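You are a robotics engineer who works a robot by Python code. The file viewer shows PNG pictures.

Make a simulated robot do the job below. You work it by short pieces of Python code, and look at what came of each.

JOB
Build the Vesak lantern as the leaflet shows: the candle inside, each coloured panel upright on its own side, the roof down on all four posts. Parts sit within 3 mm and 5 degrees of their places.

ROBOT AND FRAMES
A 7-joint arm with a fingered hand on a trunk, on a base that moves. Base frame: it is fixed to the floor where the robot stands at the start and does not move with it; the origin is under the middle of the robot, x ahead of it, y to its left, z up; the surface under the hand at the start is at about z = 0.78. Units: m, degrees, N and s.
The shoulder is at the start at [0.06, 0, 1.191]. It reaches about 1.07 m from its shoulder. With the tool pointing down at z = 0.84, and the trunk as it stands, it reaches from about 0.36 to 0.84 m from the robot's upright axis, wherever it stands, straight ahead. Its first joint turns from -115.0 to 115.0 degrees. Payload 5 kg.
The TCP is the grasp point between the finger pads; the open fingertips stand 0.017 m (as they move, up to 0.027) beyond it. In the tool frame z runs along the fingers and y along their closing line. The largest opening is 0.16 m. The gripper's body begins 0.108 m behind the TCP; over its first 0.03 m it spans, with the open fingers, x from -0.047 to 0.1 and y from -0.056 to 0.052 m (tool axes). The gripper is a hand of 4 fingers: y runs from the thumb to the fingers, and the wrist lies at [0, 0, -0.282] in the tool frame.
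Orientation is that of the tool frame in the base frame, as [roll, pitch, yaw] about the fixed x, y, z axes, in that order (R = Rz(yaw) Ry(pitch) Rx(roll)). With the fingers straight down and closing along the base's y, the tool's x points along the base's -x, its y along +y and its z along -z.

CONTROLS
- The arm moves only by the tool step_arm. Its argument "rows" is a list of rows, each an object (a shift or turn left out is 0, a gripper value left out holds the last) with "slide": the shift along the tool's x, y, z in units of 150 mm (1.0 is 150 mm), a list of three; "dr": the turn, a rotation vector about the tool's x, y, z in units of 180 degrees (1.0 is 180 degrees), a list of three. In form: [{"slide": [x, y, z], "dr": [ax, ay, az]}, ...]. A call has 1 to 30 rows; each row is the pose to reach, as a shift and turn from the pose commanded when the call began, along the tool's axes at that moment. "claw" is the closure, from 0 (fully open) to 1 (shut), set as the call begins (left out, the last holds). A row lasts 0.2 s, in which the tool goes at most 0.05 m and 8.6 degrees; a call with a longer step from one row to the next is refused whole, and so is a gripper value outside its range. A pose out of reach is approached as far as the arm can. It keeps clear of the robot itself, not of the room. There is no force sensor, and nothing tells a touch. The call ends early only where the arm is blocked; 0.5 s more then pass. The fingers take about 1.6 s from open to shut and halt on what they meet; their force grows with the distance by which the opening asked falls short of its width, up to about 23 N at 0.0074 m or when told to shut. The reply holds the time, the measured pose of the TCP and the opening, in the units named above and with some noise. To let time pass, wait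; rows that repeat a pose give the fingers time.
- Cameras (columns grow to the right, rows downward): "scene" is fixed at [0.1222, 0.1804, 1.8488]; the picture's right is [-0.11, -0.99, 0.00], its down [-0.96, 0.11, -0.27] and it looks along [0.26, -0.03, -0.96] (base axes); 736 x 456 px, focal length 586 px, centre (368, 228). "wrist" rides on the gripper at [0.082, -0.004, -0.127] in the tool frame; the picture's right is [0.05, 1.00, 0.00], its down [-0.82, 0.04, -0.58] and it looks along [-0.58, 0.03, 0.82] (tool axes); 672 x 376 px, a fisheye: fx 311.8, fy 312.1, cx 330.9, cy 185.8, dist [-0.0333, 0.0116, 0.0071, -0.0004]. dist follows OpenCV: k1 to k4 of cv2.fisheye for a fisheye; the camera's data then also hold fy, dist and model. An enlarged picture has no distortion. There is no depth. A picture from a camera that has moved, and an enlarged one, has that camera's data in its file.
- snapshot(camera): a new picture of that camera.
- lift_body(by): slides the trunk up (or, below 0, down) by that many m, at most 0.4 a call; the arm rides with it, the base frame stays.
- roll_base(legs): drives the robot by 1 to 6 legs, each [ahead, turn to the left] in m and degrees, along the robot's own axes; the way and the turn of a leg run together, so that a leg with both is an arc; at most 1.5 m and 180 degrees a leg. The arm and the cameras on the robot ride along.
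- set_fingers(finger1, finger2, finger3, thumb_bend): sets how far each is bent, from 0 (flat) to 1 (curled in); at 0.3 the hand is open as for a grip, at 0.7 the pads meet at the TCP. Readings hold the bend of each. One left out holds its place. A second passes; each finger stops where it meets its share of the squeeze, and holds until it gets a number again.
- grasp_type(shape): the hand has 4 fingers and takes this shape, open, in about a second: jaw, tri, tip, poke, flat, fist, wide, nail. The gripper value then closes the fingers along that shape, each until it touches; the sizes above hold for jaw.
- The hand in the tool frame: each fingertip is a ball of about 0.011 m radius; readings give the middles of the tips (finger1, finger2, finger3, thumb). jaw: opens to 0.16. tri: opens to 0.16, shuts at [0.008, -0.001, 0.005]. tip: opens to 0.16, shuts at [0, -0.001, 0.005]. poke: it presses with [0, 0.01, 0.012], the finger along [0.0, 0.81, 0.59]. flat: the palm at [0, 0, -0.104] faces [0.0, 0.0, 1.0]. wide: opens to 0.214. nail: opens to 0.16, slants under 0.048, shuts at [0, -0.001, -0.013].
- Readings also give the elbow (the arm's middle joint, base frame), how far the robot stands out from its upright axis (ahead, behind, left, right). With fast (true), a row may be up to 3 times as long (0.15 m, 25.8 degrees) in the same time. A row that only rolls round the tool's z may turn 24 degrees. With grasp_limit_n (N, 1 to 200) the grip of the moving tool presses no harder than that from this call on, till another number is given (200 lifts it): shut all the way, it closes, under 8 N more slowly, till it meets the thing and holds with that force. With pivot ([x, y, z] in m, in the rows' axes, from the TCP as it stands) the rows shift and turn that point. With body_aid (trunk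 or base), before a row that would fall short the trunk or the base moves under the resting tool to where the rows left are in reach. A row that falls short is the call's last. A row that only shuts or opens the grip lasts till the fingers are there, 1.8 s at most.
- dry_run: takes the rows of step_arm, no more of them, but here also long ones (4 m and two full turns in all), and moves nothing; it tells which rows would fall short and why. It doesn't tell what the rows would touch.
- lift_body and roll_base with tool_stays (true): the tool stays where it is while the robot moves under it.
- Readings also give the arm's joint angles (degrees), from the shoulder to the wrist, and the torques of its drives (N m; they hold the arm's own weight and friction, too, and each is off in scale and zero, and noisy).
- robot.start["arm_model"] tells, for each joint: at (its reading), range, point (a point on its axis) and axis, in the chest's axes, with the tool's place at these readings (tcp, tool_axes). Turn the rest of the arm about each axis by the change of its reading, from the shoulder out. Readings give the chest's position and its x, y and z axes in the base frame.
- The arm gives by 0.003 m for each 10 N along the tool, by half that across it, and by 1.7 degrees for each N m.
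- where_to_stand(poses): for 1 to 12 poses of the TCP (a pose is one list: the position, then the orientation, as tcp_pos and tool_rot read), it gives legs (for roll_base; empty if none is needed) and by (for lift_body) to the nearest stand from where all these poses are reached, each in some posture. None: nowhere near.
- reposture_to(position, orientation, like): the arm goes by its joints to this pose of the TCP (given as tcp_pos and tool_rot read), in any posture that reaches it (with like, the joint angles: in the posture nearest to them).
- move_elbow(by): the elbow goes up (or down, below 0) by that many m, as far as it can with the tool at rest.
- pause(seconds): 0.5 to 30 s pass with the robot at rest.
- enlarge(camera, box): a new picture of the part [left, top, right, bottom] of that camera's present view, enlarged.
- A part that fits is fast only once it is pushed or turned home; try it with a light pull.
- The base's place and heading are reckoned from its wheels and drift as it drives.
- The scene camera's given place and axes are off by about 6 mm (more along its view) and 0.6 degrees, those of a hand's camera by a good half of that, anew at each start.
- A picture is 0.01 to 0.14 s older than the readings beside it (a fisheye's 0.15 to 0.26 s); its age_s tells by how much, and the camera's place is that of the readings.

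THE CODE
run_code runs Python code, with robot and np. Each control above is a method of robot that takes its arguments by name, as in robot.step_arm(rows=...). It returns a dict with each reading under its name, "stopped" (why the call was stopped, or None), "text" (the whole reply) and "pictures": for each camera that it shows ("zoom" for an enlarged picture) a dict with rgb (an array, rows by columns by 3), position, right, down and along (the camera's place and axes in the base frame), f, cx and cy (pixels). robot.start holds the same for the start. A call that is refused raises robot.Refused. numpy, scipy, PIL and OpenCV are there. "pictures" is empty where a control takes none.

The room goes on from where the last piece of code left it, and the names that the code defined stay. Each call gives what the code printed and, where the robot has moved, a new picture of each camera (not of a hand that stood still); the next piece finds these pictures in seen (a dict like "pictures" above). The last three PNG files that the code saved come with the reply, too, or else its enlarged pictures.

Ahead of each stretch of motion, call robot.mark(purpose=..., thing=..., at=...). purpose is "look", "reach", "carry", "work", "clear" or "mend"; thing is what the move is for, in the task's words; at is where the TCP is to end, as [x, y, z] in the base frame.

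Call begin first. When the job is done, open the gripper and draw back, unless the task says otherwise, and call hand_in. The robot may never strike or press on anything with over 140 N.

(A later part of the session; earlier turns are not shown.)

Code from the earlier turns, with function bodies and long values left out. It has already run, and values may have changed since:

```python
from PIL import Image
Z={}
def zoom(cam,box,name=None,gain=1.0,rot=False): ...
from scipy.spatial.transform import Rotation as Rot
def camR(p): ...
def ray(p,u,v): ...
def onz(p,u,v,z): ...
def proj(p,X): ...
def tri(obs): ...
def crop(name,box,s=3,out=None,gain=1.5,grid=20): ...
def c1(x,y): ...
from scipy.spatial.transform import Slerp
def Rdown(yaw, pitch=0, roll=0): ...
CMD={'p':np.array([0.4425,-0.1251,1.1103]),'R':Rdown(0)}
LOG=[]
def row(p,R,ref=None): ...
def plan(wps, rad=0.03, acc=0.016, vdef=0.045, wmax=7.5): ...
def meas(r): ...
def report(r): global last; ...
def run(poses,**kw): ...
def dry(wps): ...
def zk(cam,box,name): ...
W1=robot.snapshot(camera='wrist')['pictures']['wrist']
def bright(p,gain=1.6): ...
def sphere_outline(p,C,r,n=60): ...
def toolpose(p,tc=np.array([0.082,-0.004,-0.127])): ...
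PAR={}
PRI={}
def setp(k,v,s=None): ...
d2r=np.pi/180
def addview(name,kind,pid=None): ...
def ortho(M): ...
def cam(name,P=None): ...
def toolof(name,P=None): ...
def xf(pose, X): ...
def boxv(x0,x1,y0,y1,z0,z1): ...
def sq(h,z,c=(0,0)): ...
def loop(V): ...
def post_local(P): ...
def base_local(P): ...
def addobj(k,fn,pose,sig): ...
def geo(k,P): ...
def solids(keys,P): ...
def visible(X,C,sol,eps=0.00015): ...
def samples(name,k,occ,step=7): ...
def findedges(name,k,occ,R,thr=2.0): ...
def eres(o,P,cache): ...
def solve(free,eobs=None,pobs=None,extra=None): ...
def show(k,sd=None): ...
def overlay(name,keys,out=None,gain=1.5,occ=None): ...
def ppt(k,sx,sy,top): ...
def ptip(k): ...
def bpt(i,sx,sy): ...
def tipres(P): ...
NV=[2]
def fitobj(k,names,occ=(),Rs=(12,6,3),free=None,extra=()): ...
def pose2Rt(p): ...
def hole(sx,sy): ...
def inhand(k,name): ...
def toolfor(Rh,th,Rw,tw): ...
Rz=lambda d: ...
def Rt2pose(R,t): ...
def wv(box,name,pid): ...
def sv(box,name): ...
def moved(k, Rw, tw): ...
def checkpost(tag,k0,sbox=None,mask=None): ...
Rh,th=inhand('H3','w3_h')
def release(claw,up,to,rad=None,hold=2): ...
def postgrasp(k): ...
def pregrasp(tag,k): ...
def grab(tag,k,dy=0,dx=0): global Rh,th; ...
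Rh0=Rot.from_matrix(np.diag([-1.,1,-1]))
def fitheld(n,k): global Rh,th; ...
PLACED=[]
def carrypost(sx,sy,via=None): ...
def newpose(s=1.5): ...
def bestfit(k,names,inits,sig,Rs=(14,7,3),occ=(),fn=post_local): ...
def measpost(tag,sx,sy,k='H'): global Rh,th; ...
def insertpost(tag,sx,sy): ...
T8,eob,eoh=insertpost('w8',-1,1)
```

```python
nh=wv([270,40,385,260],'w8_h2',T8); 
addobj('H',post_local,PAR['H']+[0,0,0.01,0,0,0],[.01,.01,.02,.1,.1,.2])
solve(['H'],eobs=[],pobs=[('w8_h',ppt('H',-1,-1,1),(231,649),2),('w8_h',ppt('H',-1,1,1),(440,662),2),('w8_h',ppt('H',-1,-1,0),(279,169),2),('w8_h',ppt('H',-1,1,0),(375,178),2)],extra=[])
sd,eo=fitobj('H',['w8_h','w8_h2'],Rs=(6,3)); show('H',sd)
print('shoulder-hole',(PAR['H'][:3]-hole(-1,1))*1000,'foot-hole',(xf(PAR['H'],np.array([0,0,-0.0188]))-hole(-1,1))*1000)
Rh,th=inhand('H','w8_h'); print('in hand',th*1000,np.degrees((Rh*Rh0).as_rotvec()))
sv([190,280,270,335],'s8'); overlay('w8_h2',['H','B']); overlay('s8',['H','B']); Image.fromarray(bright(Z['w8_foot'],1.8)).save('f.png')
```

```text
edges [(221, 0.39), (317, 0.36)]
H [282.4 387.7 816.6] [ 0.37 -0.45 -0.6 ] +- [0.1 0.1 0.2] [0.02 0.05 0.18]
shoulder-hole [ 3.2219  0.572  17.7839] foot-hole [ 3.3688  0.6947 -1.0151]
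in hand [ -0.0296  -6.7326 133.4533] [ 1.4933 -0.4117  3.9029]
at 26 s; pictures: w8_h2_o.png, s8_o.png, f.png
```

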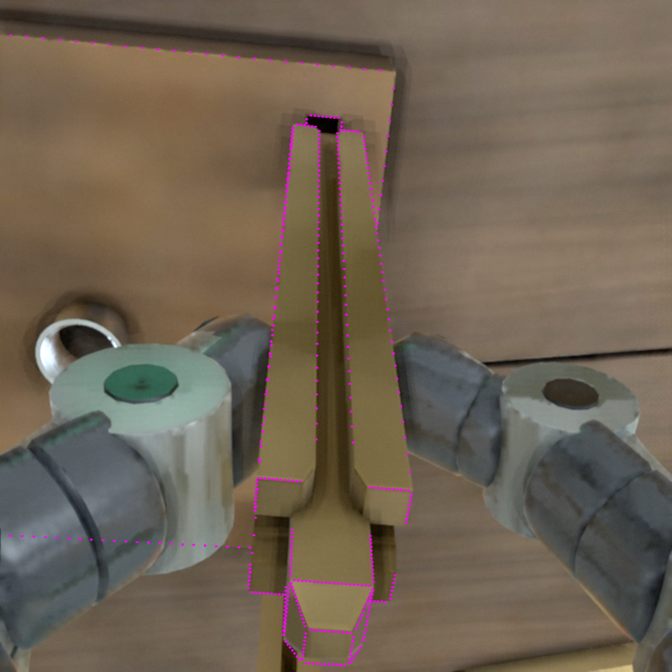

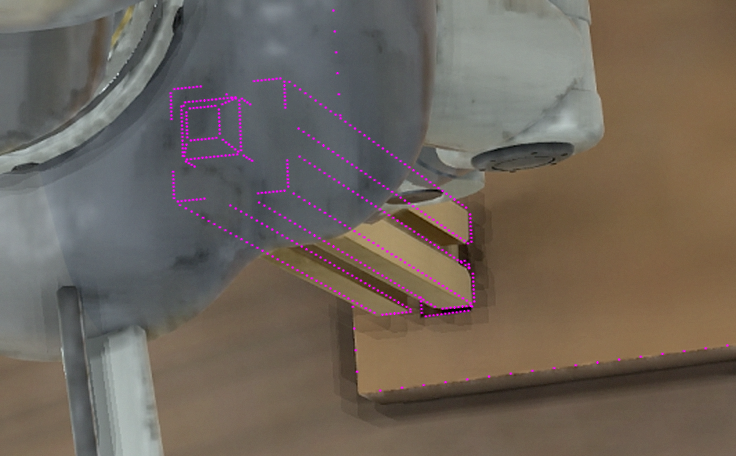

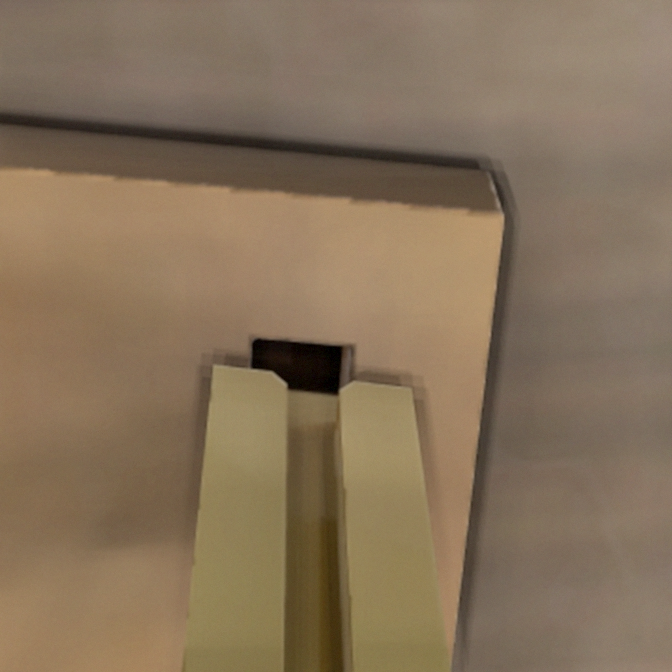

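```python
robot.mark(purpose='mend',thing='post',at=[float(x) for x in CMD['p']+[-0.003,0,-0.012]])
c=CMD['p'].copy();R0=CMD['R']
Rn=Rz(1.2)*R0
r=run([(c+[0,0,0.004],R0),(c+[-0.001,-0.0003,0.007],Rn),(c+[-0.0022,-0.0005,0.0065],Rn)])
def measpost(tag,sx,sy,k='H',dzs=(0,)):
    global Rh,th
    T=newpose()
    nh=wv([265,40,390,235],tag+'_h',T); nf=wv([295,45,360,100],tag+'_foot',T)
    uv=proj(cam(nh)|{a:W1[a] for a in ('f','fy','cx','cy','dist','model')},xf(PAR['B'],sq(0.1,0)))
    l,t_=np.maximum(uv.min(0)-5,0); r_,b=np.minimum(uv.max(0)+5,[671,375])
    nb=wv([l,t_,r_,b],tag+'_b',T)
    def hp(a=0,dz=0):
        t,R=toolof(nh); A=Rot.from_rotvec([a*d2r,0,0]); return Rt2pose(R*A*Rh,t+R.apply(A.apply(th)+[0,0,dz]))
    addobj(k,post_local,hp(),[.01,.01,.01,.1,.1,.2]); sd,eob=fitobj('B',[nb],occ=[k]+PLACED,Rs=(8,4,2.5),free=[T]); show(T,sd)
    sd,eoh=bestfit(k,[nh],[hp(a,dz) for a in (0,-1,1,-2,2) for dz in dzs],[.005,.01,.004,.1,.1,.2]); sd,eoh=fitobj(k,[nh,nf],Rs=(3,)); show(k,sd)
    Rh,th=inhand(k,nh); print('in hand',th*1000,np.degrees((Rh*Rh0).as_rotvec()),'true-cmd',(toolof(nh)[0]-CMD['p'])*1000)
    print('shoulder-hole',(PAR[k][:3]-hole(sx,sy))*1000,'foot-hole',(xf(PAR[k],np.array([0,0,-0.0188]))-hole(sx,sy))*1000)
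    overlay(nh,[k,'B']);overlay(nf,[k,'B'])
    return T,eob,eoh
T9,eob,eoh=measpost('w9',-1,1)
```

```text
t 26.6 stopped None tcp [0.2796 0.3902 0.9539] rot [178.2, -0.2, -175.3] | meas-cmd mm [ 1.1 -0.4 -0.6] deg [ 0.14 -0.    0.13]
  w 0.013 bend [0.27, 0.69, 0.28, 0.66] tips [[0.0301, 0.0947, 0.0042], [-0.0001, 0.0139, 0.0062], [-0.0306, 0.0945, 0.0054], [-0.0002, -0.0201, 0.0036]] 
  q [-26.7, 27.5, 38.1, 122.8, -37.4, 42.3, -22.6] tau [-0.49, -18.45, 4.07, -7.04, 0.4, 0.05, -0.11] chest [0.0002, -0.0002, 1.194]
edges [(120, 0.18)]
T10 [ 0.4  0.9 -0.5] [ 0.09  0.02 -0.01] +- [0.3 0.4 0.4] [0.13 0.11 0.07]
inliers 163 of 282
edges [(285, 0.82), (103, 0.83)]
H [278.8 384.  818.9] [-1.03 -0.42  1.97] +- [0.1 0.  0.4] [0.02 0.08 0.17]
in hand [  1.1703 -10.0864 132.8927] [ 2.867  -0.6577  2.678 ] true-cmd [ 1.61   -0.6053 -2.4781]
shoulder-hole [-0.3878 -3.1034 20.1157] foot-hole [-0.2511 -3.443   1.3192]
at 27 s; pictures: scene, wrist, w9_h_o.png, w9_foot_o.png
```

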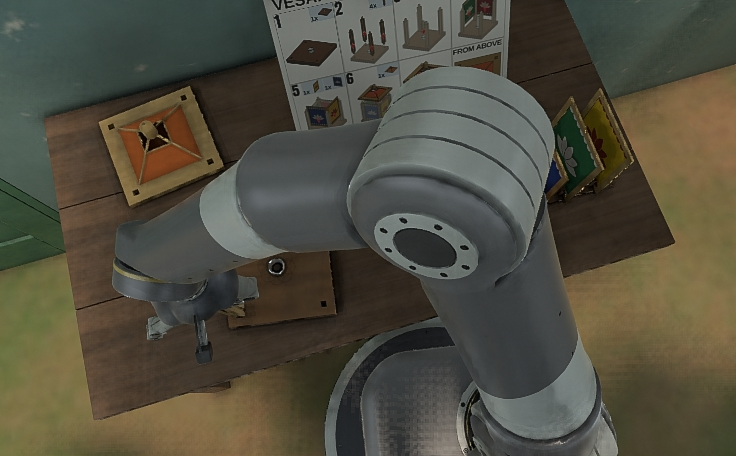

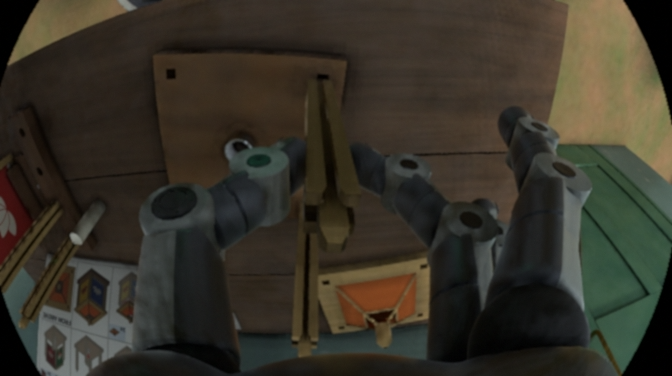

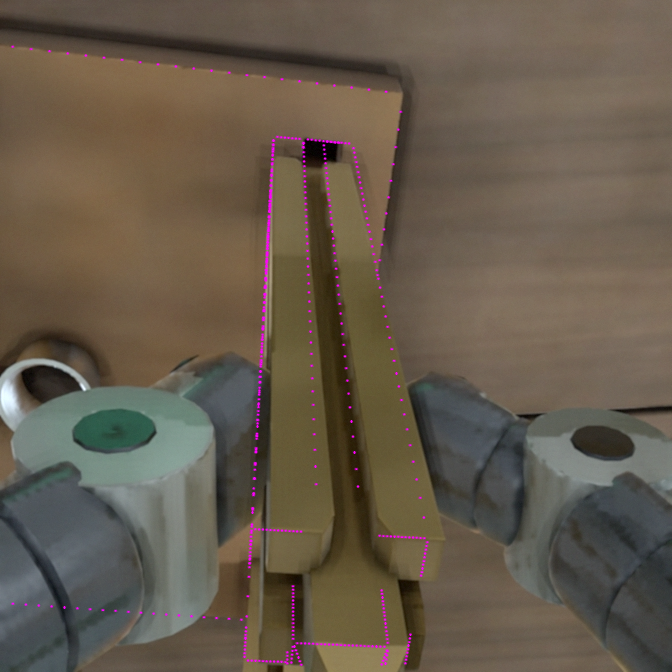

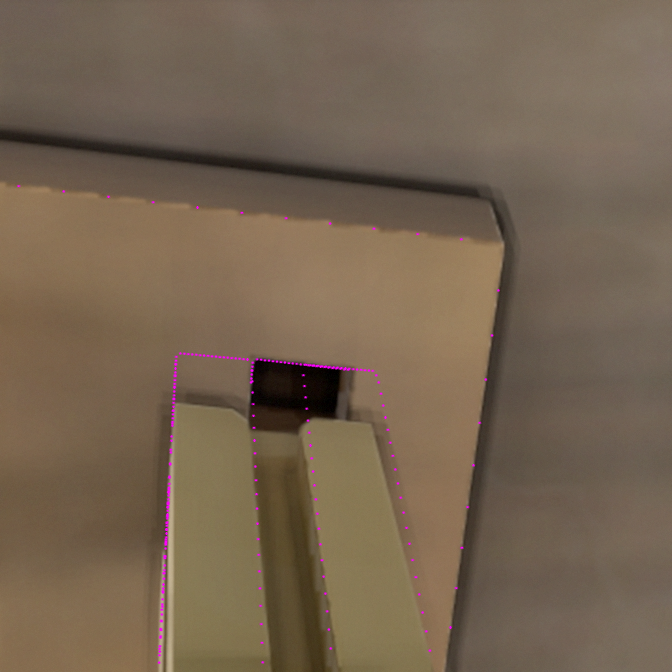

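```python
addobj('H',post_local,PAR['H'],[.02,.02,.02,.2,.2,.3])
solve(['H'],eobs=[],pobs=[('w9_h',ppt('H',-1,-1,1),(268,531),2),('w9_h',ppt('H',-1,1,1),(444,540),2),('w9_foot',ppt('H',-1,-1,0),(175,403),2),('w9_foot',ppt('H',-1,1,0),(373,423),2)],extra=[])
sd,eo=fitobj('H',['w9_h','w9_foot'],Rs=(6,3)); show('H',sd)
print('shoulder-hole',(PAR['H'][:3]-hole(-1,1))*1000,'foot-hole',(xf(PAR['H'],np.array([0,0,-0.0188]))-hole(-1,1))*1000)
Rh,th=inhand('H','w9_h'); print('in hand',th*1000,np.degrees((Rh*Rh0).as_rotvec()),'grip pt',(th+Rh.apply([0,0,0.128]))*1000)
sv([190,280,270,335],'s9'); overlay('w9_h',['H','B']); overlay('s9',['H','B']); zoom('wrist',[270,120,400,250],'w9_grip',2.2)
```

```text
edges [(363, 0.39), (139, 0.4)]
H [283.8 384.1 819.2] [-1.67 -2.1   0.97] +- [0.1 0.  0.3] [0.02 0.05 0.13]
shoulder-hole [ 4.6011 -3.0488 20.458 ] foot-hole [ 5.2907 -3.5957  1.6786]
in hand [ -3.8049 -10.4253 132.517 ] [ 3.5755 -2.3361  3.6538] grip pt [ 1.1511 -2.284   4.8723]
at 27 s; pictures: w9_h_o.png, s9_o.png, w9_grip.png
```

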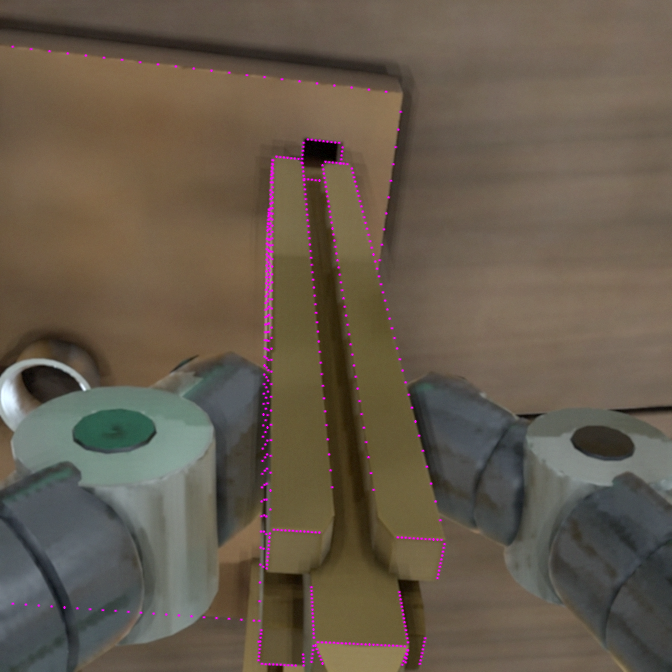

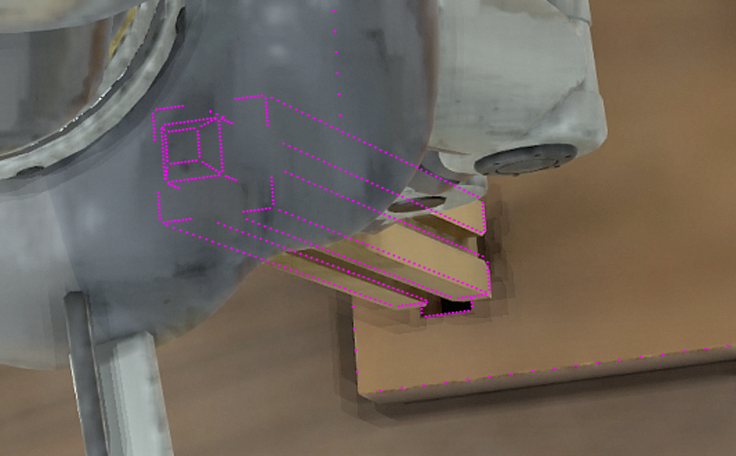

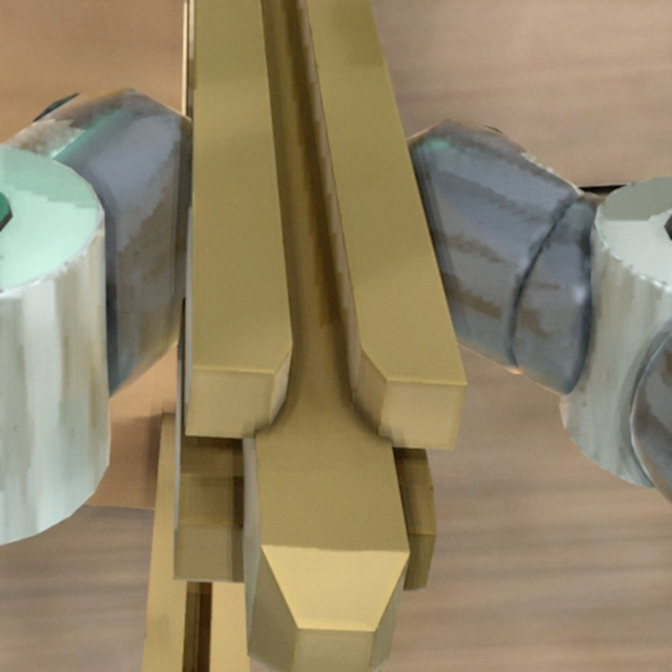

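```python
pe,Re=moved('H',Rz(PAR['B'][5]/d2r),hole(-1,1)); print(pe,Re.as_euler('xyz',degrees=True))
r=run(plan([(pe+[0,0,0.021],Re,0.004)]))
T10,eob,eoh=measpost('w10',-1,1)
```

```text
[0.2788 0.3897 0.9343] [ 176.5139   -2.1758 -175.4371]
t 27.9 stopped None tcp [0.2785 0.39   0.9546] rot [176.6, -2.1, -175.3] | meas-cmd mm [-0.3  0.3 -0.7] deg [-0.08 -0.08  0.14]
  w 0.0131 bend [0.27, 0.68, 0.27, 0.66] tips [[0.0301, 0.0947, 0.0042], [-0.0001, 0.0139, 0.0062], [-0.0299, 0.0952, 0.0043], [0.0, -0.0193, 0.0032]] 
  q [-23.4, 27.8, 39.9, 123.3, -34.8, 41.1, -25.6] tau [-0.04, -17.15, 4.36, -6.74, 0.48, 0.03, -0.2] chest [0.0004, -0.0004, 1.194]
edges [(118, 0.3)]
T11 [-0.8  0.5 -1.5] [0.06 0.02 0.01] +- [0.4 0.4 0.4] [0.13 0.12 0.07]
inliers 315 of 355
edges [(355, 0.26), (134, 0.38)]
H [279.7 385.9 819.7] [-0.77 -0.28  0.96] +- [0.1 0.  0.3] [0.02 0.05 0.13]
in hand [ -4.0021 -11.6757 132.3575] [ 4.2379 -2.4238  3.7416] true-cmd [ 1.2978 -0.2187 -2.7654]
shoulder-hole [ 0.4736 -1.1713 20.8629] foot-hole [ 0.5667 -1.4224  2.0648]
at 28 s; pictures: scene, wrist, w10_h_o.png, w10_foot_o.png
```

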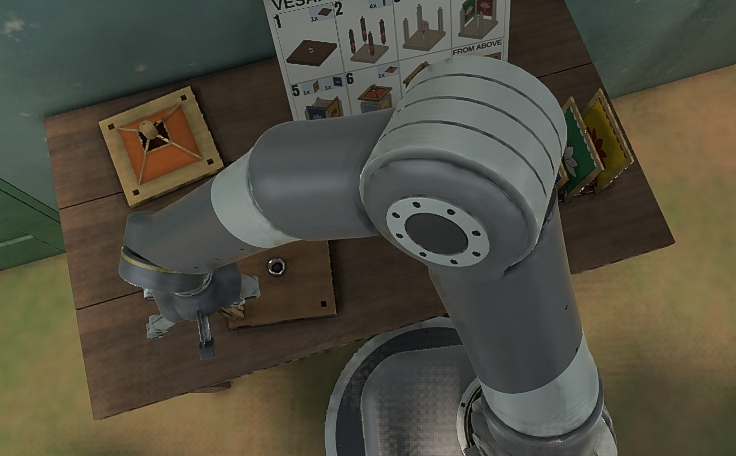

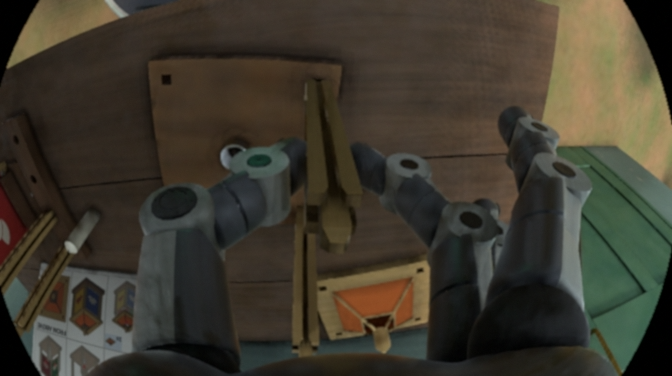

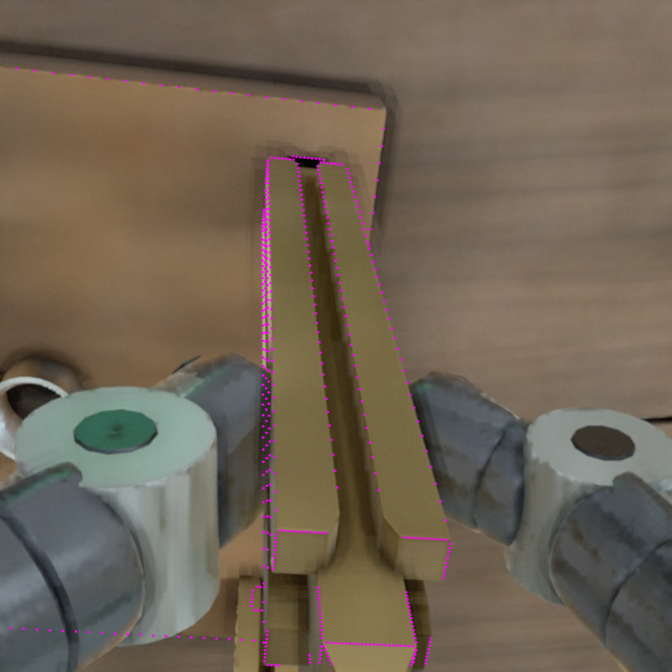

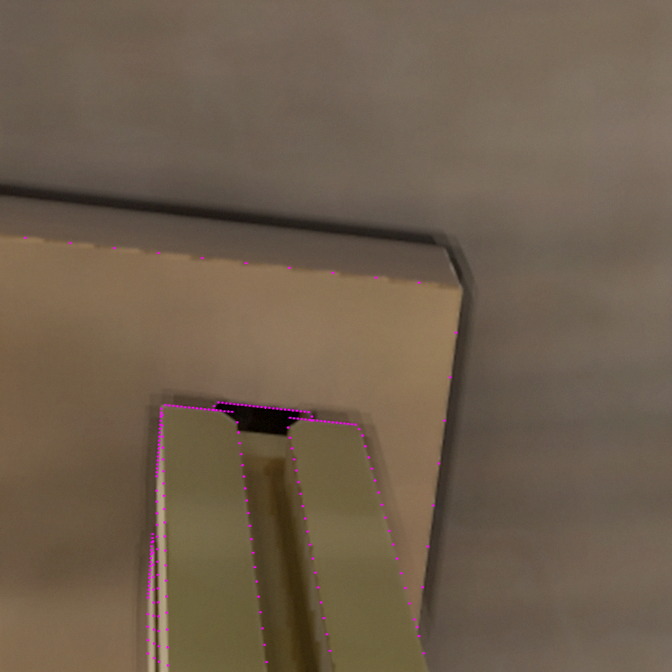

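```python
pe,Re=moved('H',Rz(PAR['B'][5]/d2r),hole(-1,1)); pe=pe+[-0.0003,0.0003,0]
r=run([(pe+[0,0,0.020],Re)]+[(pe+[0,0,z],Re) for z in (0.017,0.013,0.008,0.003,0.0003)])
T11,eob,eoh=measpost('w11',-1,1,dzs=(0,-0.012))
```

```text
t 29.5 stopped None tcp [0.2781 0.3892 0.9341] rot [175.8, -2.5, -175.2] | meas-cmd mm [-0.6 -0.2 -0.7] deg [-0.08  0.1   0.25]
  w 0.0135 bend [0.27, 0.68, 0.27, 0.66] tips [[0.0301, 0.0947, 0.0042], [-0.0001, 0.0139, 0.0062], [-0.0299, 0.0952, 0.0043], [0.0, -0.0193, 0.0032]] 
  q [-24.7, 30.3, 38.1, 123.6, -35.9, 37.8, -23.6] tau [-0.27, -18.47, 4.16, -6.22, 0.39, -0.04, -0.05] chest [0.0004, -0.0001, 1.194]
edges [(122, 0.27)]
T12 [-1.   1.2 -0.4] [ 0.08 -0.02 -0.  ] +- [0.3 0.4 0.4] [0.13 0.11 0.08]
inliers 311 of 365
edges [(366, 0.29), (129, 0.45)]
H [279.5 386.9 800.1] [-0.14 -0.55  0.76] +- [0.1 0.  0.2] [0.02 0.06 0.14]
in hand [ -5.5959 -11.6114 132.0612] [ 4.1793 -3.1678  3.88  ] true-cmd [ 0.7789 -0.3176 -2.0327]
shoulder-hole [ 0.3571 -0.1849  1.2851] foot-hole [  0.5368  -0.2296 -17.514 ]
at 29 s; pictures: scene, wrist, w11_h_o.png, w11_foot_o.png
```

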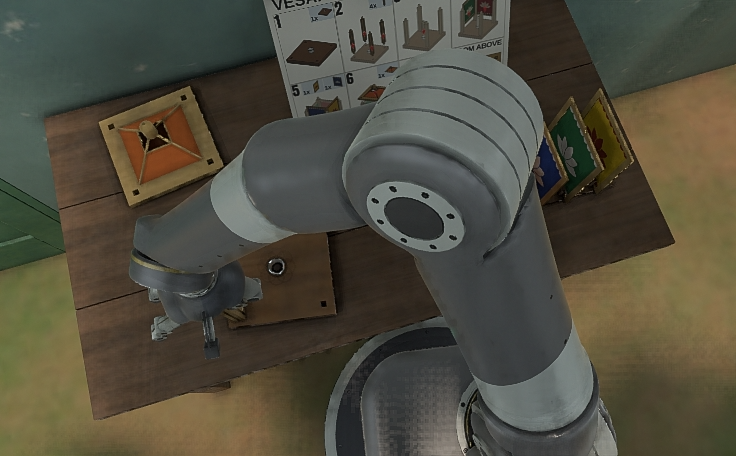

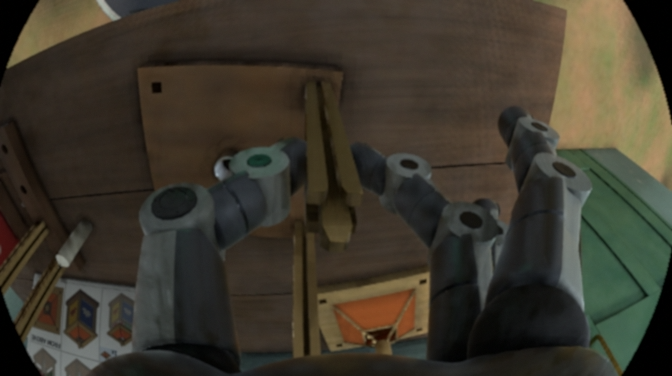

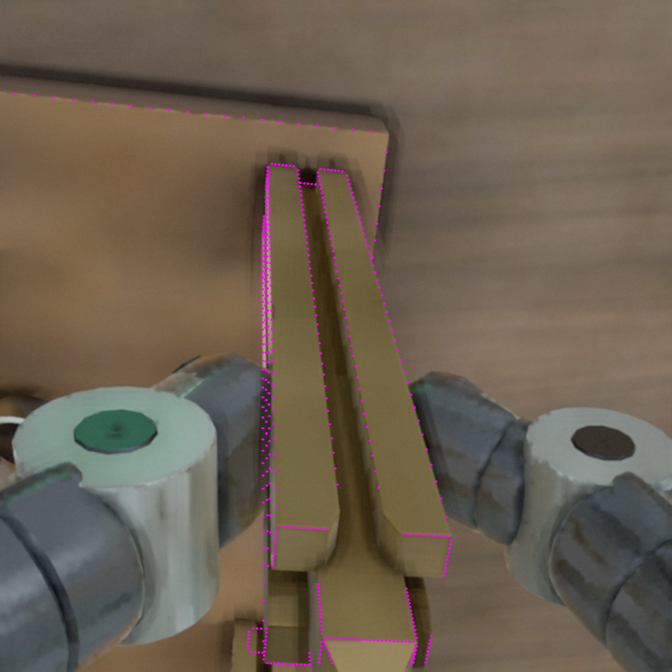

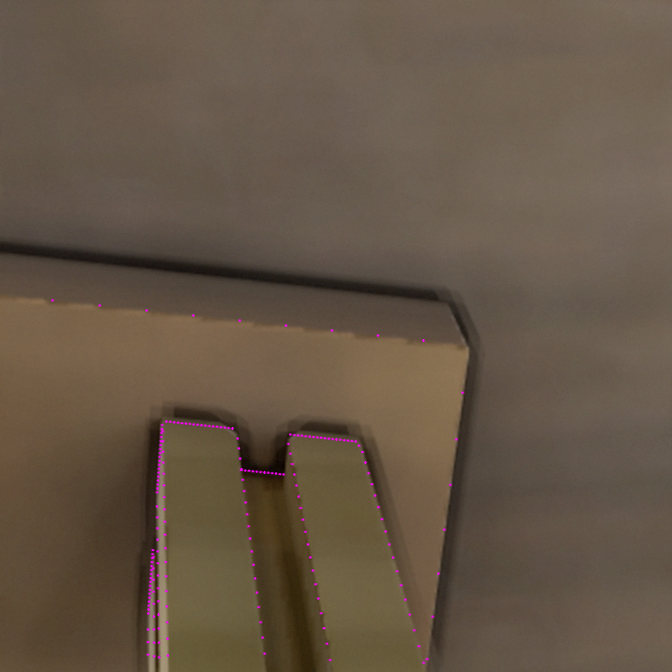

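```python
Rh1=Rot.from_rotvec([3.2*d2r,0,0])*Rh0; th1=np.array([0,0.0007,0.005])-Rh1.apply([0,0,0.145])
def postgrasp(k):
    p,R=toolfor(Rh1,th1,Rz(PAR[k][5]/d2r),PAR[k][:3]); return p-[0.001,-0.0005,-0.001],R
def nextpost(k,tag):
    g,Rg=postgrasp(k); c=CMD['p'].copy()+[0,0,-0.001];R0=CMD['R']
    robot.mark(purpose='clear',thing='post',at=[float(x) for x in c+[0,0,0.1]])
    poses=[(c,R0)]*2+plan([(np.r_[c[:2],1.05],R0,0.035),(np.r_[g[:2],1.05],Rg),(g,Rg,0.03)],rad=0.04)
    # the first rows let go and rise; the rest is the reach
    robot.mark(purpose='reach',thing='post',at=[float(x) for x in g])
    r=run(poses,claw=0.68)
    return pregrasp(tag,k)
addobj('Q2',post_local,np.r_[hole(-1,1)+[0,0,0.0007],0,0,PAR['B'][5]],[.001,.001,.001,.02,.02,.05]); PLACED.append('Q2')
eo=nextpost('P2','w12')
```

```text
t 34.0 stopped None tcp [ 0.4856 -0.0187  0.9507] rot [176.8, -0.1, -169.9] | meas-cmd mm [ 1.4 -2.5 -0. ] deg [-0.02  0.1  -0.15]
  w 0.0509 bend [0.02, 0.57, 0.01, 0.57] tips [[0.0303, 0.1236, -0.015], [0.0003, 0.0357, 0.0075], [-0.0301, 0.1253, -0.0151], [-0.0004, -0.0382, 0.0043]] 
  q [28.8, 24.2, 27.4, 124.9, -24.3, 40.5, -102.4] tau [-0.51, -18.15, 2.37, -6.66, 0.42, 0.22, -0.11] chest [0.0003, -0.0003, 1.194]
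edges [(395, 0.56)]
true-cmd [ 2.2662 -3.1118  0.2046] post in tool [0.7459 3.5302 6.3649]
at 34 s; pictures: scene, wrist, w12_o.png
```

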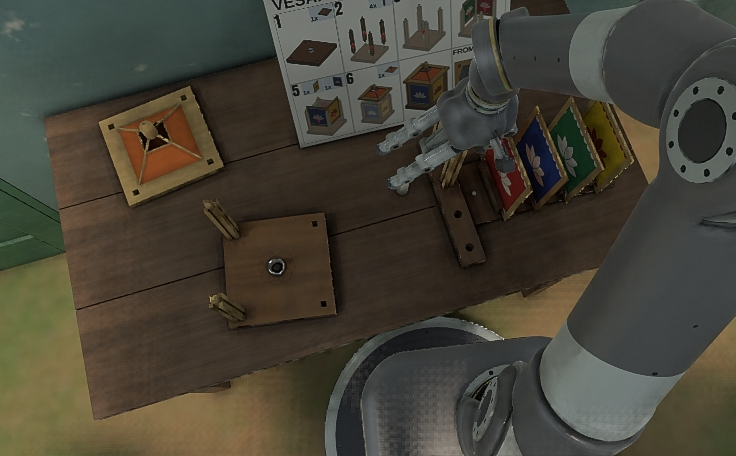

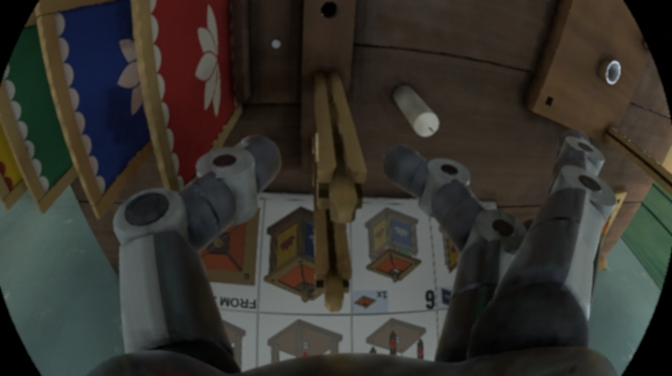

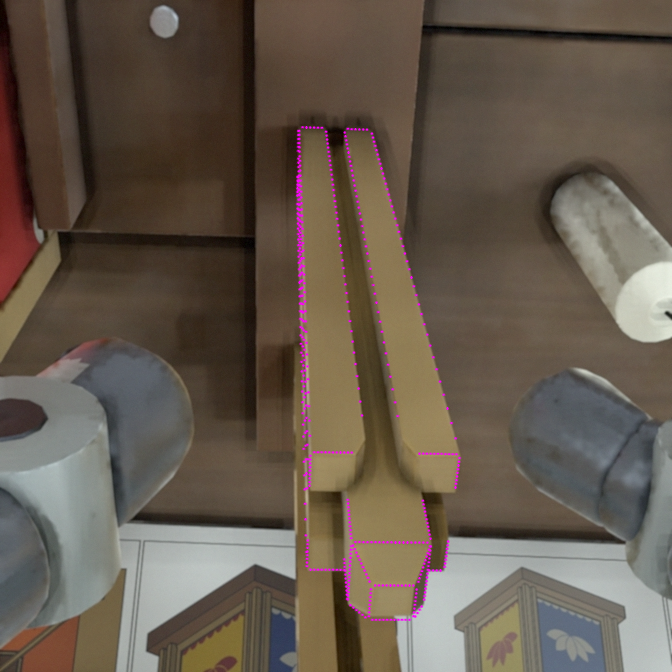

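```python
for p_,R_,r_ in LOG: print(r_['time_s'],np.round((np.array(r_['tcp_pos'])-p_)*1000,1),r_['robot x, y, heading'],r_['chest position'],r_['chest axes'][0])
r=robot.pause(seconds=0.5); report(r)
eo=pregrasp('w13','P2')
```

```text
3.5 [-1.1  1.3 -0.8] [0.0031, 0.0016, -0.1] [-0.001, -0.0005, 1.1939] [1.0, 0.0, 0.0]
5.0 [ 0.2 -0.1 -0.7] [0.0031, 0.0016, -0.1] [-0.0008, -0.0005, 1.1939] [1.0, 0.0, -0.0002]
6.9 [ 0.  -0.2 -0.6] [0.0031, 0.0016, -0.1] [-0.0009, -0.0006, 1.1939] [1.0, 0.0, -0.0001]
10.5 [-2.3 -1.  -1.2] [0.0031, 0.0016, -0.1] [-0.0004, 0.0004, 1.1919] [1.0, 0.0, -0.0001]
12.2 [ 0.7  0.1 -1. ] [0.0031, 0.0016, -0.1] [-0.0005, 0.0002, 1.192] [1.0, 0.0, 0.0001]
17.6 [ 1.9  0.1 -1.2] [0.0031, 0.0016, -0.1] [-0.0004, 0.0003, 1.192] [1.0, 0.0, -0.0001]
19.5 [ 0.6  0.3 -1.3] [0.0031, 0.0016, -0.1] [-0.0004, 0.0001, 1.1919] [1.0, 0.0, -0.0001]
23.4 [-1.   1.3 -0.7] [0.0031, 0.0016, -0.1] [0.0003, -0.0001, 1.194] [1.0, 0.0, 0.0]
25.6 [ 1.9 -0.8  3.6] [0.0031, 0.0016, -0.1] [0.0003, -0.0003, 1.194] [1.0, 0.0, 0.0]
26.6 [ 1.1 -0.4 -0.6] [0.0031, 0.0016, -0.1] [0.0002, -0.0002, 1.194] [1.0, 0.0, 0.0001]
27.9 [-0.3  0.3 -0.7] [0.0031, 0.0016, -0.1] [0.0004, -0.0004, 1.194] [1.0, 0.0, -0.0001]
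29.5 [-0.6 -0.2 -0.7] [0.0031, 0.0016, -0.1] [0.0004, -0.0001, 1.194] [1.0, 0.0, -0.0001]
34.0 [ 1.4 -2.5 -0. ] [0.0031, 0.0016, -0.1] [0.0003, -0.0003, 1.194] [1.0, 0.0, 0.0]
t 34.5 stopped None tcp [ 0.4858 -0.0187  0.9509] rot [176.8, 0.0, -169.9] | meas-cmd mm [ 1.6 -2.5  0.2] deg [-0.   -0.   -0.15]
  w 0.0509 bend [0.02, 0.57, 0.01, 0.57] tips [[0.0303, 0.1236, -0.015], [0.0003, 0.0357, 0.0075], [-0.0301, 0.1253, -0.0151], [-0.0004, -0.0382, 0.0043]] 
  q [28.8, 24.2, 27.4, 125.0, -24.3, 40.4, -102.4] tau [-0.27, -18.04, 2.52, -6.91, 0.44, 0.28, -0.12] chest [0.0004, -0.0004, 1.194]
edges [(387, 0.5)]
true-cmd [ 2.2382 -2.989  -1.9197] post in tool [0.7586 3.5277 4.23  ]
at 34 s; pictures: scene, wrist, w13_o.png
```

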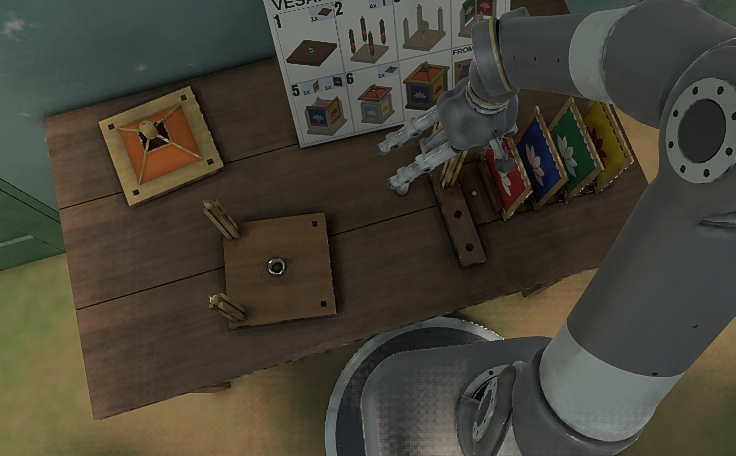

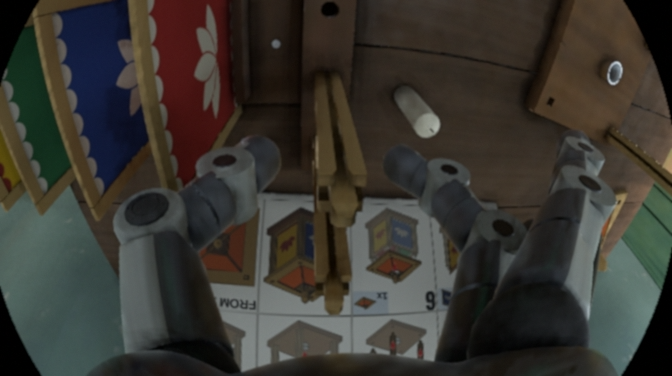

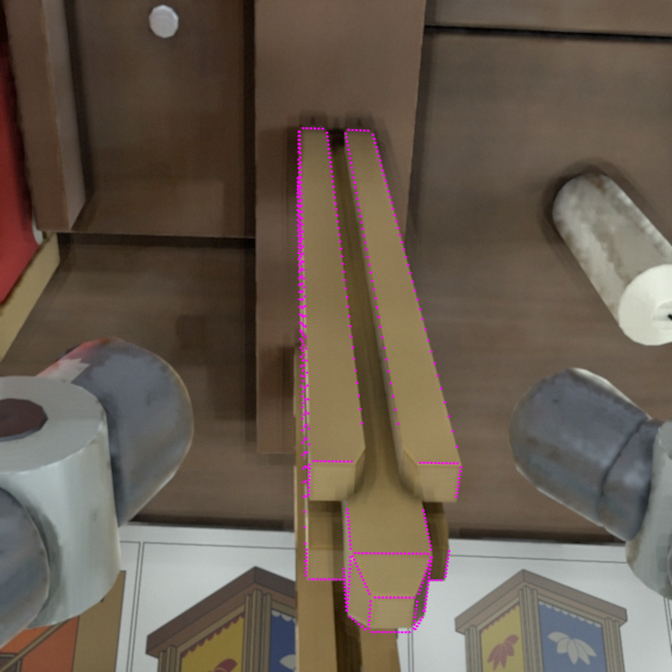

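```python
def grab(tag,k,dx=0,dy=0):
    g=CMD['p']+CMD['R'].apply([dx,dy,0]); r=run([(g,CMD['R'])],claw=1.0,grasp_limit_n=15)
    T=newpose(); n=wv([265,40,390,235],tag,T); fitheld(n,k)
grab('w14','P2',dx=0.0005,dy=0.0022)
```

```text
t 35.1 stopped None tcp [ 0.4832 -0.015   0.9497] rot [176.8, 0.0, -169.9] | meas-cmd mm [-0.1 -0.9 -1.2] deg [-0.   -0.   -0.15]
  w 0.0401 bend [0.02, 0.6, 0.01, 0.59] tips [[0.0303, 0.1236, -0.015], [0.0001, 0.0289, 0.006], [-0.0301, 0.1253, -0.0151], [-0.0003, -0.0328, 0.0039]] 
  q [28.5, 24.0, 27.5, 125.3, -24.2, 40.2, -102.0] tau [0.1, -17.52, 2.64, -6.85, 0.54, 0.36, -0.17] chest [0.0004, -0.0005, 1.194]
inliers 344
H [484.7 -15.6 801.1] [ 0.09 -0.31  9.97] +- [0.2 0.1 0.3] [0.04 0.08 0.21]
P2 [485.  -15.7 799.8] [-0.04 -0.01 10.25] 
in hand [ -1.4687  -7.8158 149.1654] [ 3.1022 -0.3308  0.1587]
at 36 s; pictures: scene, wrist, w14_o.png
```

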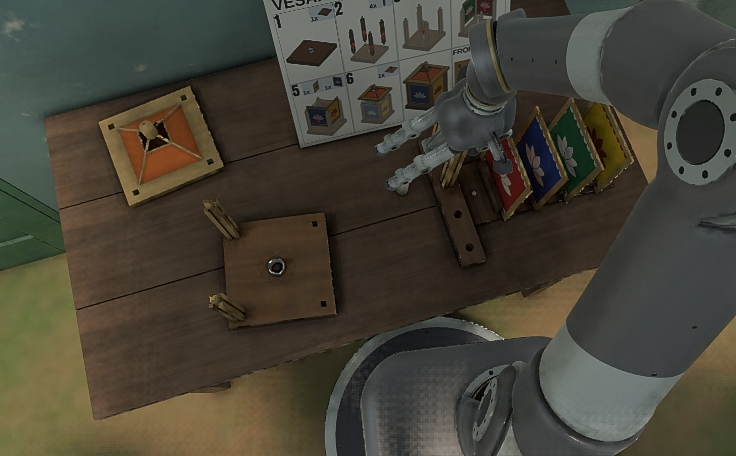

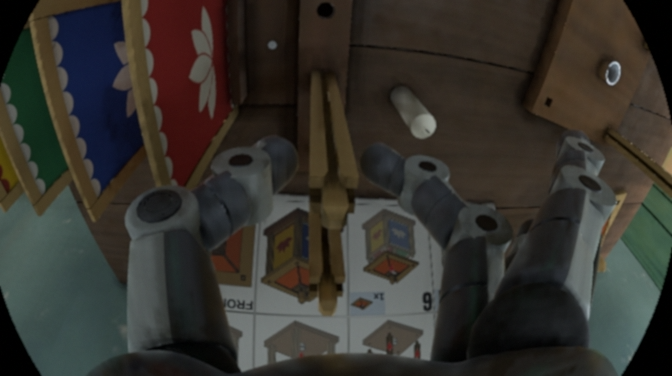

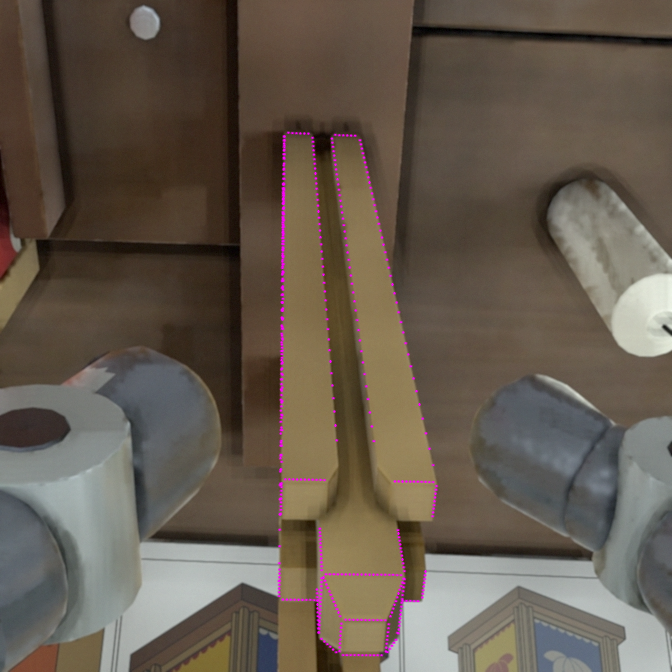

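```python
r=run([(CMD['p'],CMD['R'])],claw=1.0,grasp_limit_n=15)
T=newpose(); n=wv([265,40,390,235],'w15',T); fitheld(n,'P2')
```

```text
t 36.6 stopped None tcp [ 0.4833 -0.0151  0.9496] rot [176.8, 0.0, -169.9] | meas-cmd mm [-0.  -1.  -1.3] deg [-0.   -0.   -0.15]
  w 0.0157 bend [0.12, 0.68, 0.11, 0.65] tips [[0.0305, 0.113, -0.006], [0.0001, 0.0158, 0.0064], [-0.03, 0.1131, -0.0056], [0.0004, -0.0219, 0.0032]] 
  q [28.5, 24.0, 27.5, 125.3, -24.2, 40.2, -102.0] tau [-0.36, -17.7, 2.43, -6.92, 0.46, 0.31, -0.1] chest [0.0004, -0.0004, 1.194]
inliers 216
H [484.3 -15.2 801.6] [ 0.74  0.06 10.04] +- [0.2 0.1 0.3] [0.05 0.08 0.23]
P2 [485.  -15.7 799.8] [-0.04 -0.01 10.25] 
in hand [ -1.0731  -7.2089 148.5663] [ 2.3985 -0.084   0.0929]
at 37 s; pictures: scene, wrist, w15_o.png
```

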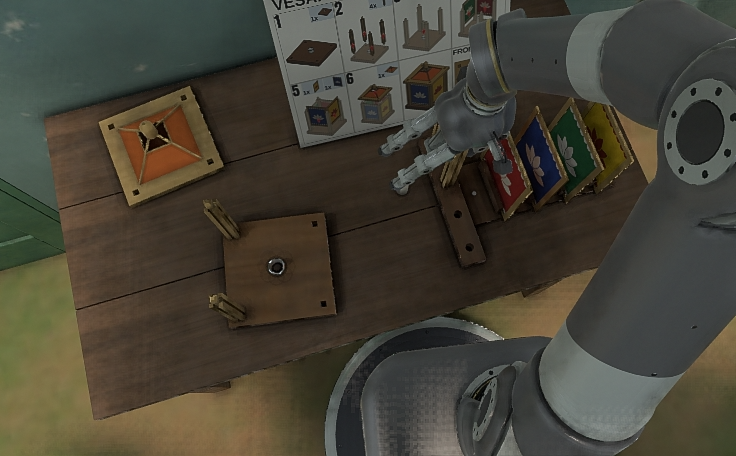

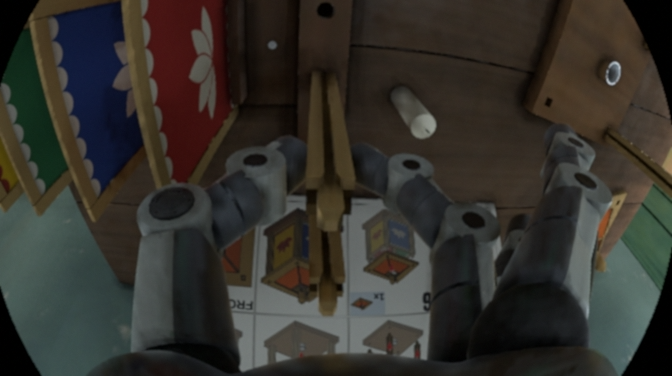

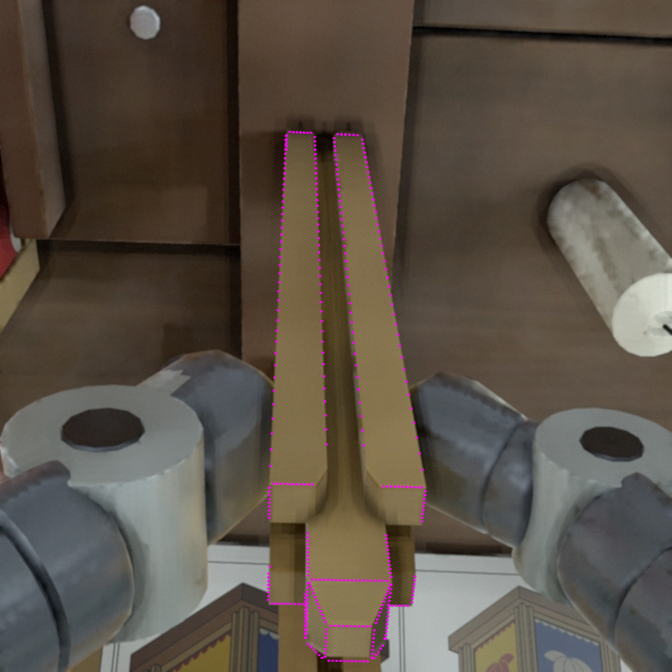

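```python
def carrypost(sx,sy,via=None):
    p1,R1=toolfor(Rh,th,Rz(PAR['B'][5]/d2r),hole(sx,sy)+[0,0,0.027])
    robot.mark(purpose='carry',thing='post',at=[float(x) for x in p1-[0,0,0.027]])
    c=CMD['p'].copy(); R0=CMD['R']; ax=pose2Rt(PAR['H'])[0].apply([0,0,1.])
    w=[(c+ax*0.025,R0,0.012),(c+ax*0.06,R0,0.03)]+([(np.array(v),Slerp([0,1],Rot.concatenate([R0,R1]))(0.4)) for v in via] if via else [])+[(p1+[0,0,0.03],R1),(p1+[0,0,0.004],R1,0.015),(p1,R1,0.003)]
    return run(plan(w,rad=[0.005,0.025]+[0.05]*len(via or [])+[0.025,0.001]))
r=carrypost(1,-1,via=[(0.432,0.06,1.01)])
T16,eob,eoh=measpost('w16',1,-1)
```

```text
t 40.0 stopped None tcp [0.4308 0.2411 0.9744] rot [177.7, -0.3, -178.7] | meas-cmd mm [ 0.1  0.6 -0.1] deg [-0.1   0.22  0.28]
  w 0.0158 bend [0.27, 0.68, 0.26, 0.65] tips [[0.0306, 0.0945, 0.005], [0.0001, 0.0158, 0.0064], [-0.0298, 0.097, 0.0045], [-0.0004, -0.0212, 0.0039]] 
  q [-2.2, 23.2, 33.3, 123.0, -28.5, 43.7, -55.6] tau [-0.94, -17.32, 2.71, -7.53, 0.32, 0.07, -0.1] chest [0.0004, -0.0002, 1.194]
edges [(97, 0.39)]
T17 [ 0.   0.1 -1. ] [-0.05 -0.05 -0.04] +- [0.5 0.5 0.5] [0.13 0.13 0.11]
inliers 376 of 409
edges [(409, 0.45), (168, 0.2)]
H [430.8 236.8 824.1] [-0.97  0.4   1.24] +- [0.1 0.  0.2] [0.01 0.05 0.12]
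in hand [ -0.4955  -8.9072 148.3363] [3.2232 0.1691 0.0283] true-cmd [ 0.1523 -0.6705 -1.8326]
shoulder-hole [-0.8272 -2.7573 25.3338] foot-hole [-0.96   -3.0766  6.537 ]
at 40 s; pictures: scene, wrist, w16_h_o.png, w16_foot_o.png
```

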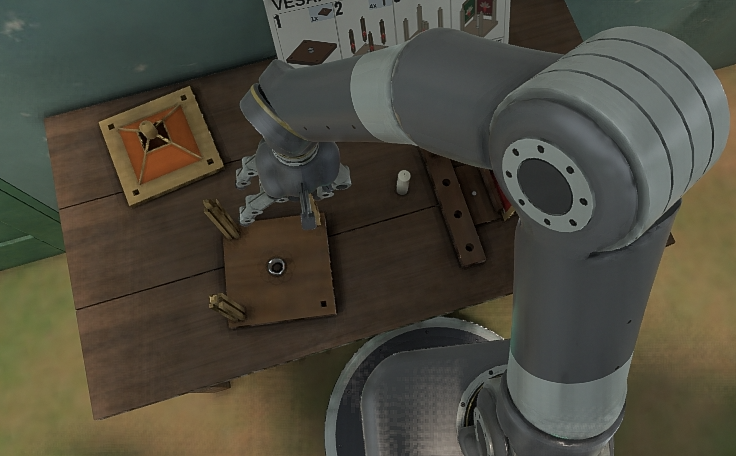

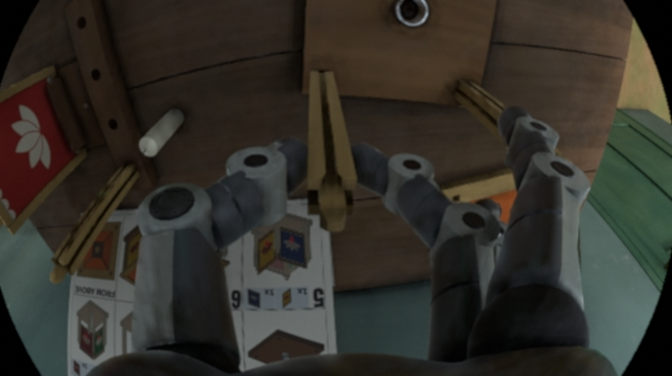

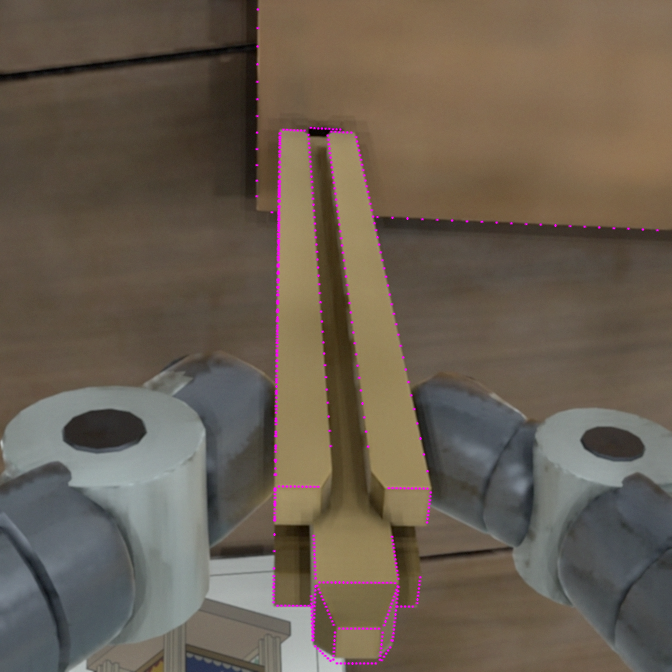

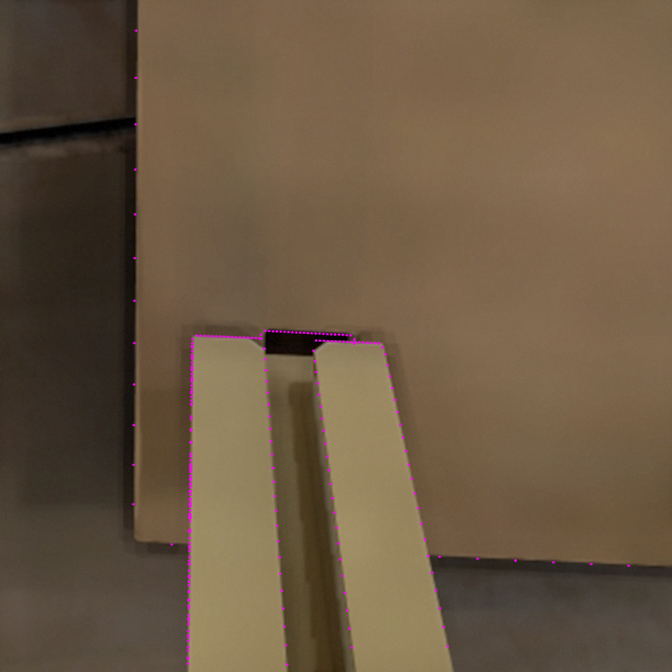

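```python
def footerr(sx,sy): return xf(PAR['H'],np.array([0,0,-0.0188]))-hole(sx,sy)
def lineup(tag,sx,sy):
    pe,Re=moved('H',Rz(PAR['B'][5]/d2r),hole(sx,sy))
    r=run(plan([(pe+[0,0,0.0215],Re,0.004)])); return measpost(tag,sx,sy)
def sink(tag,sx,sy):
    pe,Re=moved('H',Rz(PAR['B'][5]/d2r),hole(sx,sy))
    r=run([(pe+[0,0,z],Re) for z in (0.020,0.017,0.013,0.008,0.003,0.0)])
    return measpost(tag,sx,sy,dzs=(0,-0.012))
lineup('w17',1,-1)
if np.abs(footerr(1,-1)[:2]).max()<0.0015: sink('w18',1,-1)
```

```text
t 40.7 stopped None tcp [0.4309 0.2395 0.97  ] rot [176.8, 0.1, -179.3] | meas-cmd mm [ 0.4 -1.2 -0.7] deg [-0.17  0.24  0.  ]
  w 0.0158 bend [0.27, 0.68, 0.26, 0.65] tips [[0.0306, 0.0945, 0.005], [0.0001, 0.0158, 0.0064], [-0.0298, 0.097, 0.0045], [-0.0004, -0.0212, 0.0039]] 
  q [-1.8, 23.2, 33.3, 123.9, -27.9, 41.4, -54.8] tau [-0.21, -17.59, 3.18, -7.42, 0.55, 0.07, -0.07] chest [0.0006, -0.0003, 1.194]
edges [(96, 0.3)]
T18 [-0.3  0.3 -1.2] [-0.05 -0.03  0.02] +- [0.5 0.4 0.5] [0.13 0.13 0.11]
inliers 362 of 404
edges [(405, 0.46), (159, 0.24)]
H [432.  239.3 820.5] [-0.05  0.    0.83] +- [0.1 0.  0.3] [0.02 0.05 0.14]
in hand [ -0.3641  -8.9236 148.5858] [3.2276 0.2733 0.0443] true-cmd [ 0.4508 -0.7863 -1.4   ]
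shoulder-hole [ 0.4168 -0.2561 21.6942] foot-hole [ 0.4152 -0.2712  2.8942]
t 42.2 stopped None tcp [0.4321 0.2411 0.9491] rot [176.8, 0.1, -179.3] | meas-cmd mm [2.  0.3 0.1] deg [-0.21  0.24 -0.08]
  w 0.0158 bend [0.27, 0.68, 0.26, 0.65] tips [[0.0306, 0.0945, 0.005], [0.0001, 0.0158, 0.0064], [-0.0298, 0.097, 0.0045], [-0.0002, -0.0199, 0.0027]] 
  q [-3.5, 25.7, 31.5, 124.2, -29.4, 38.4, -52.1] tau [-0.25, -18.33, 3.27, -6.68, 0.39, 0.16, -0.17] chest [0.0004, -0.0003, 1.194]
edges [(94, 0.11)]
T19 [ 0.8 -0.1  0.4] [ 0.   -0.04  0.02] +- [0.5 0.4 0.5] [0.13 0.13 0.11]
inliers 371 of 409
edges [(407, 0.5), (171, 0.27)]
H [432.1 239.7 799.8] [-0.08  0.27  0.71] +- [0.1 0.  0.2] [0.01 0.05 0.12]
in hand [  0.1378  -8.938  148.4125] [3.2378 0.4456 0.0226] true-cmd [ 1.7005 -0.4226 -0.5716]
shoulder-hole [0.4831 0.1539 0.9988] foot-hole [  0.3939   0.1279 -17.801 ]
at 42 s; pictures: scene, wrist, w17_foot_o.png, w18_h_o.png, w18_foot_o.png
```

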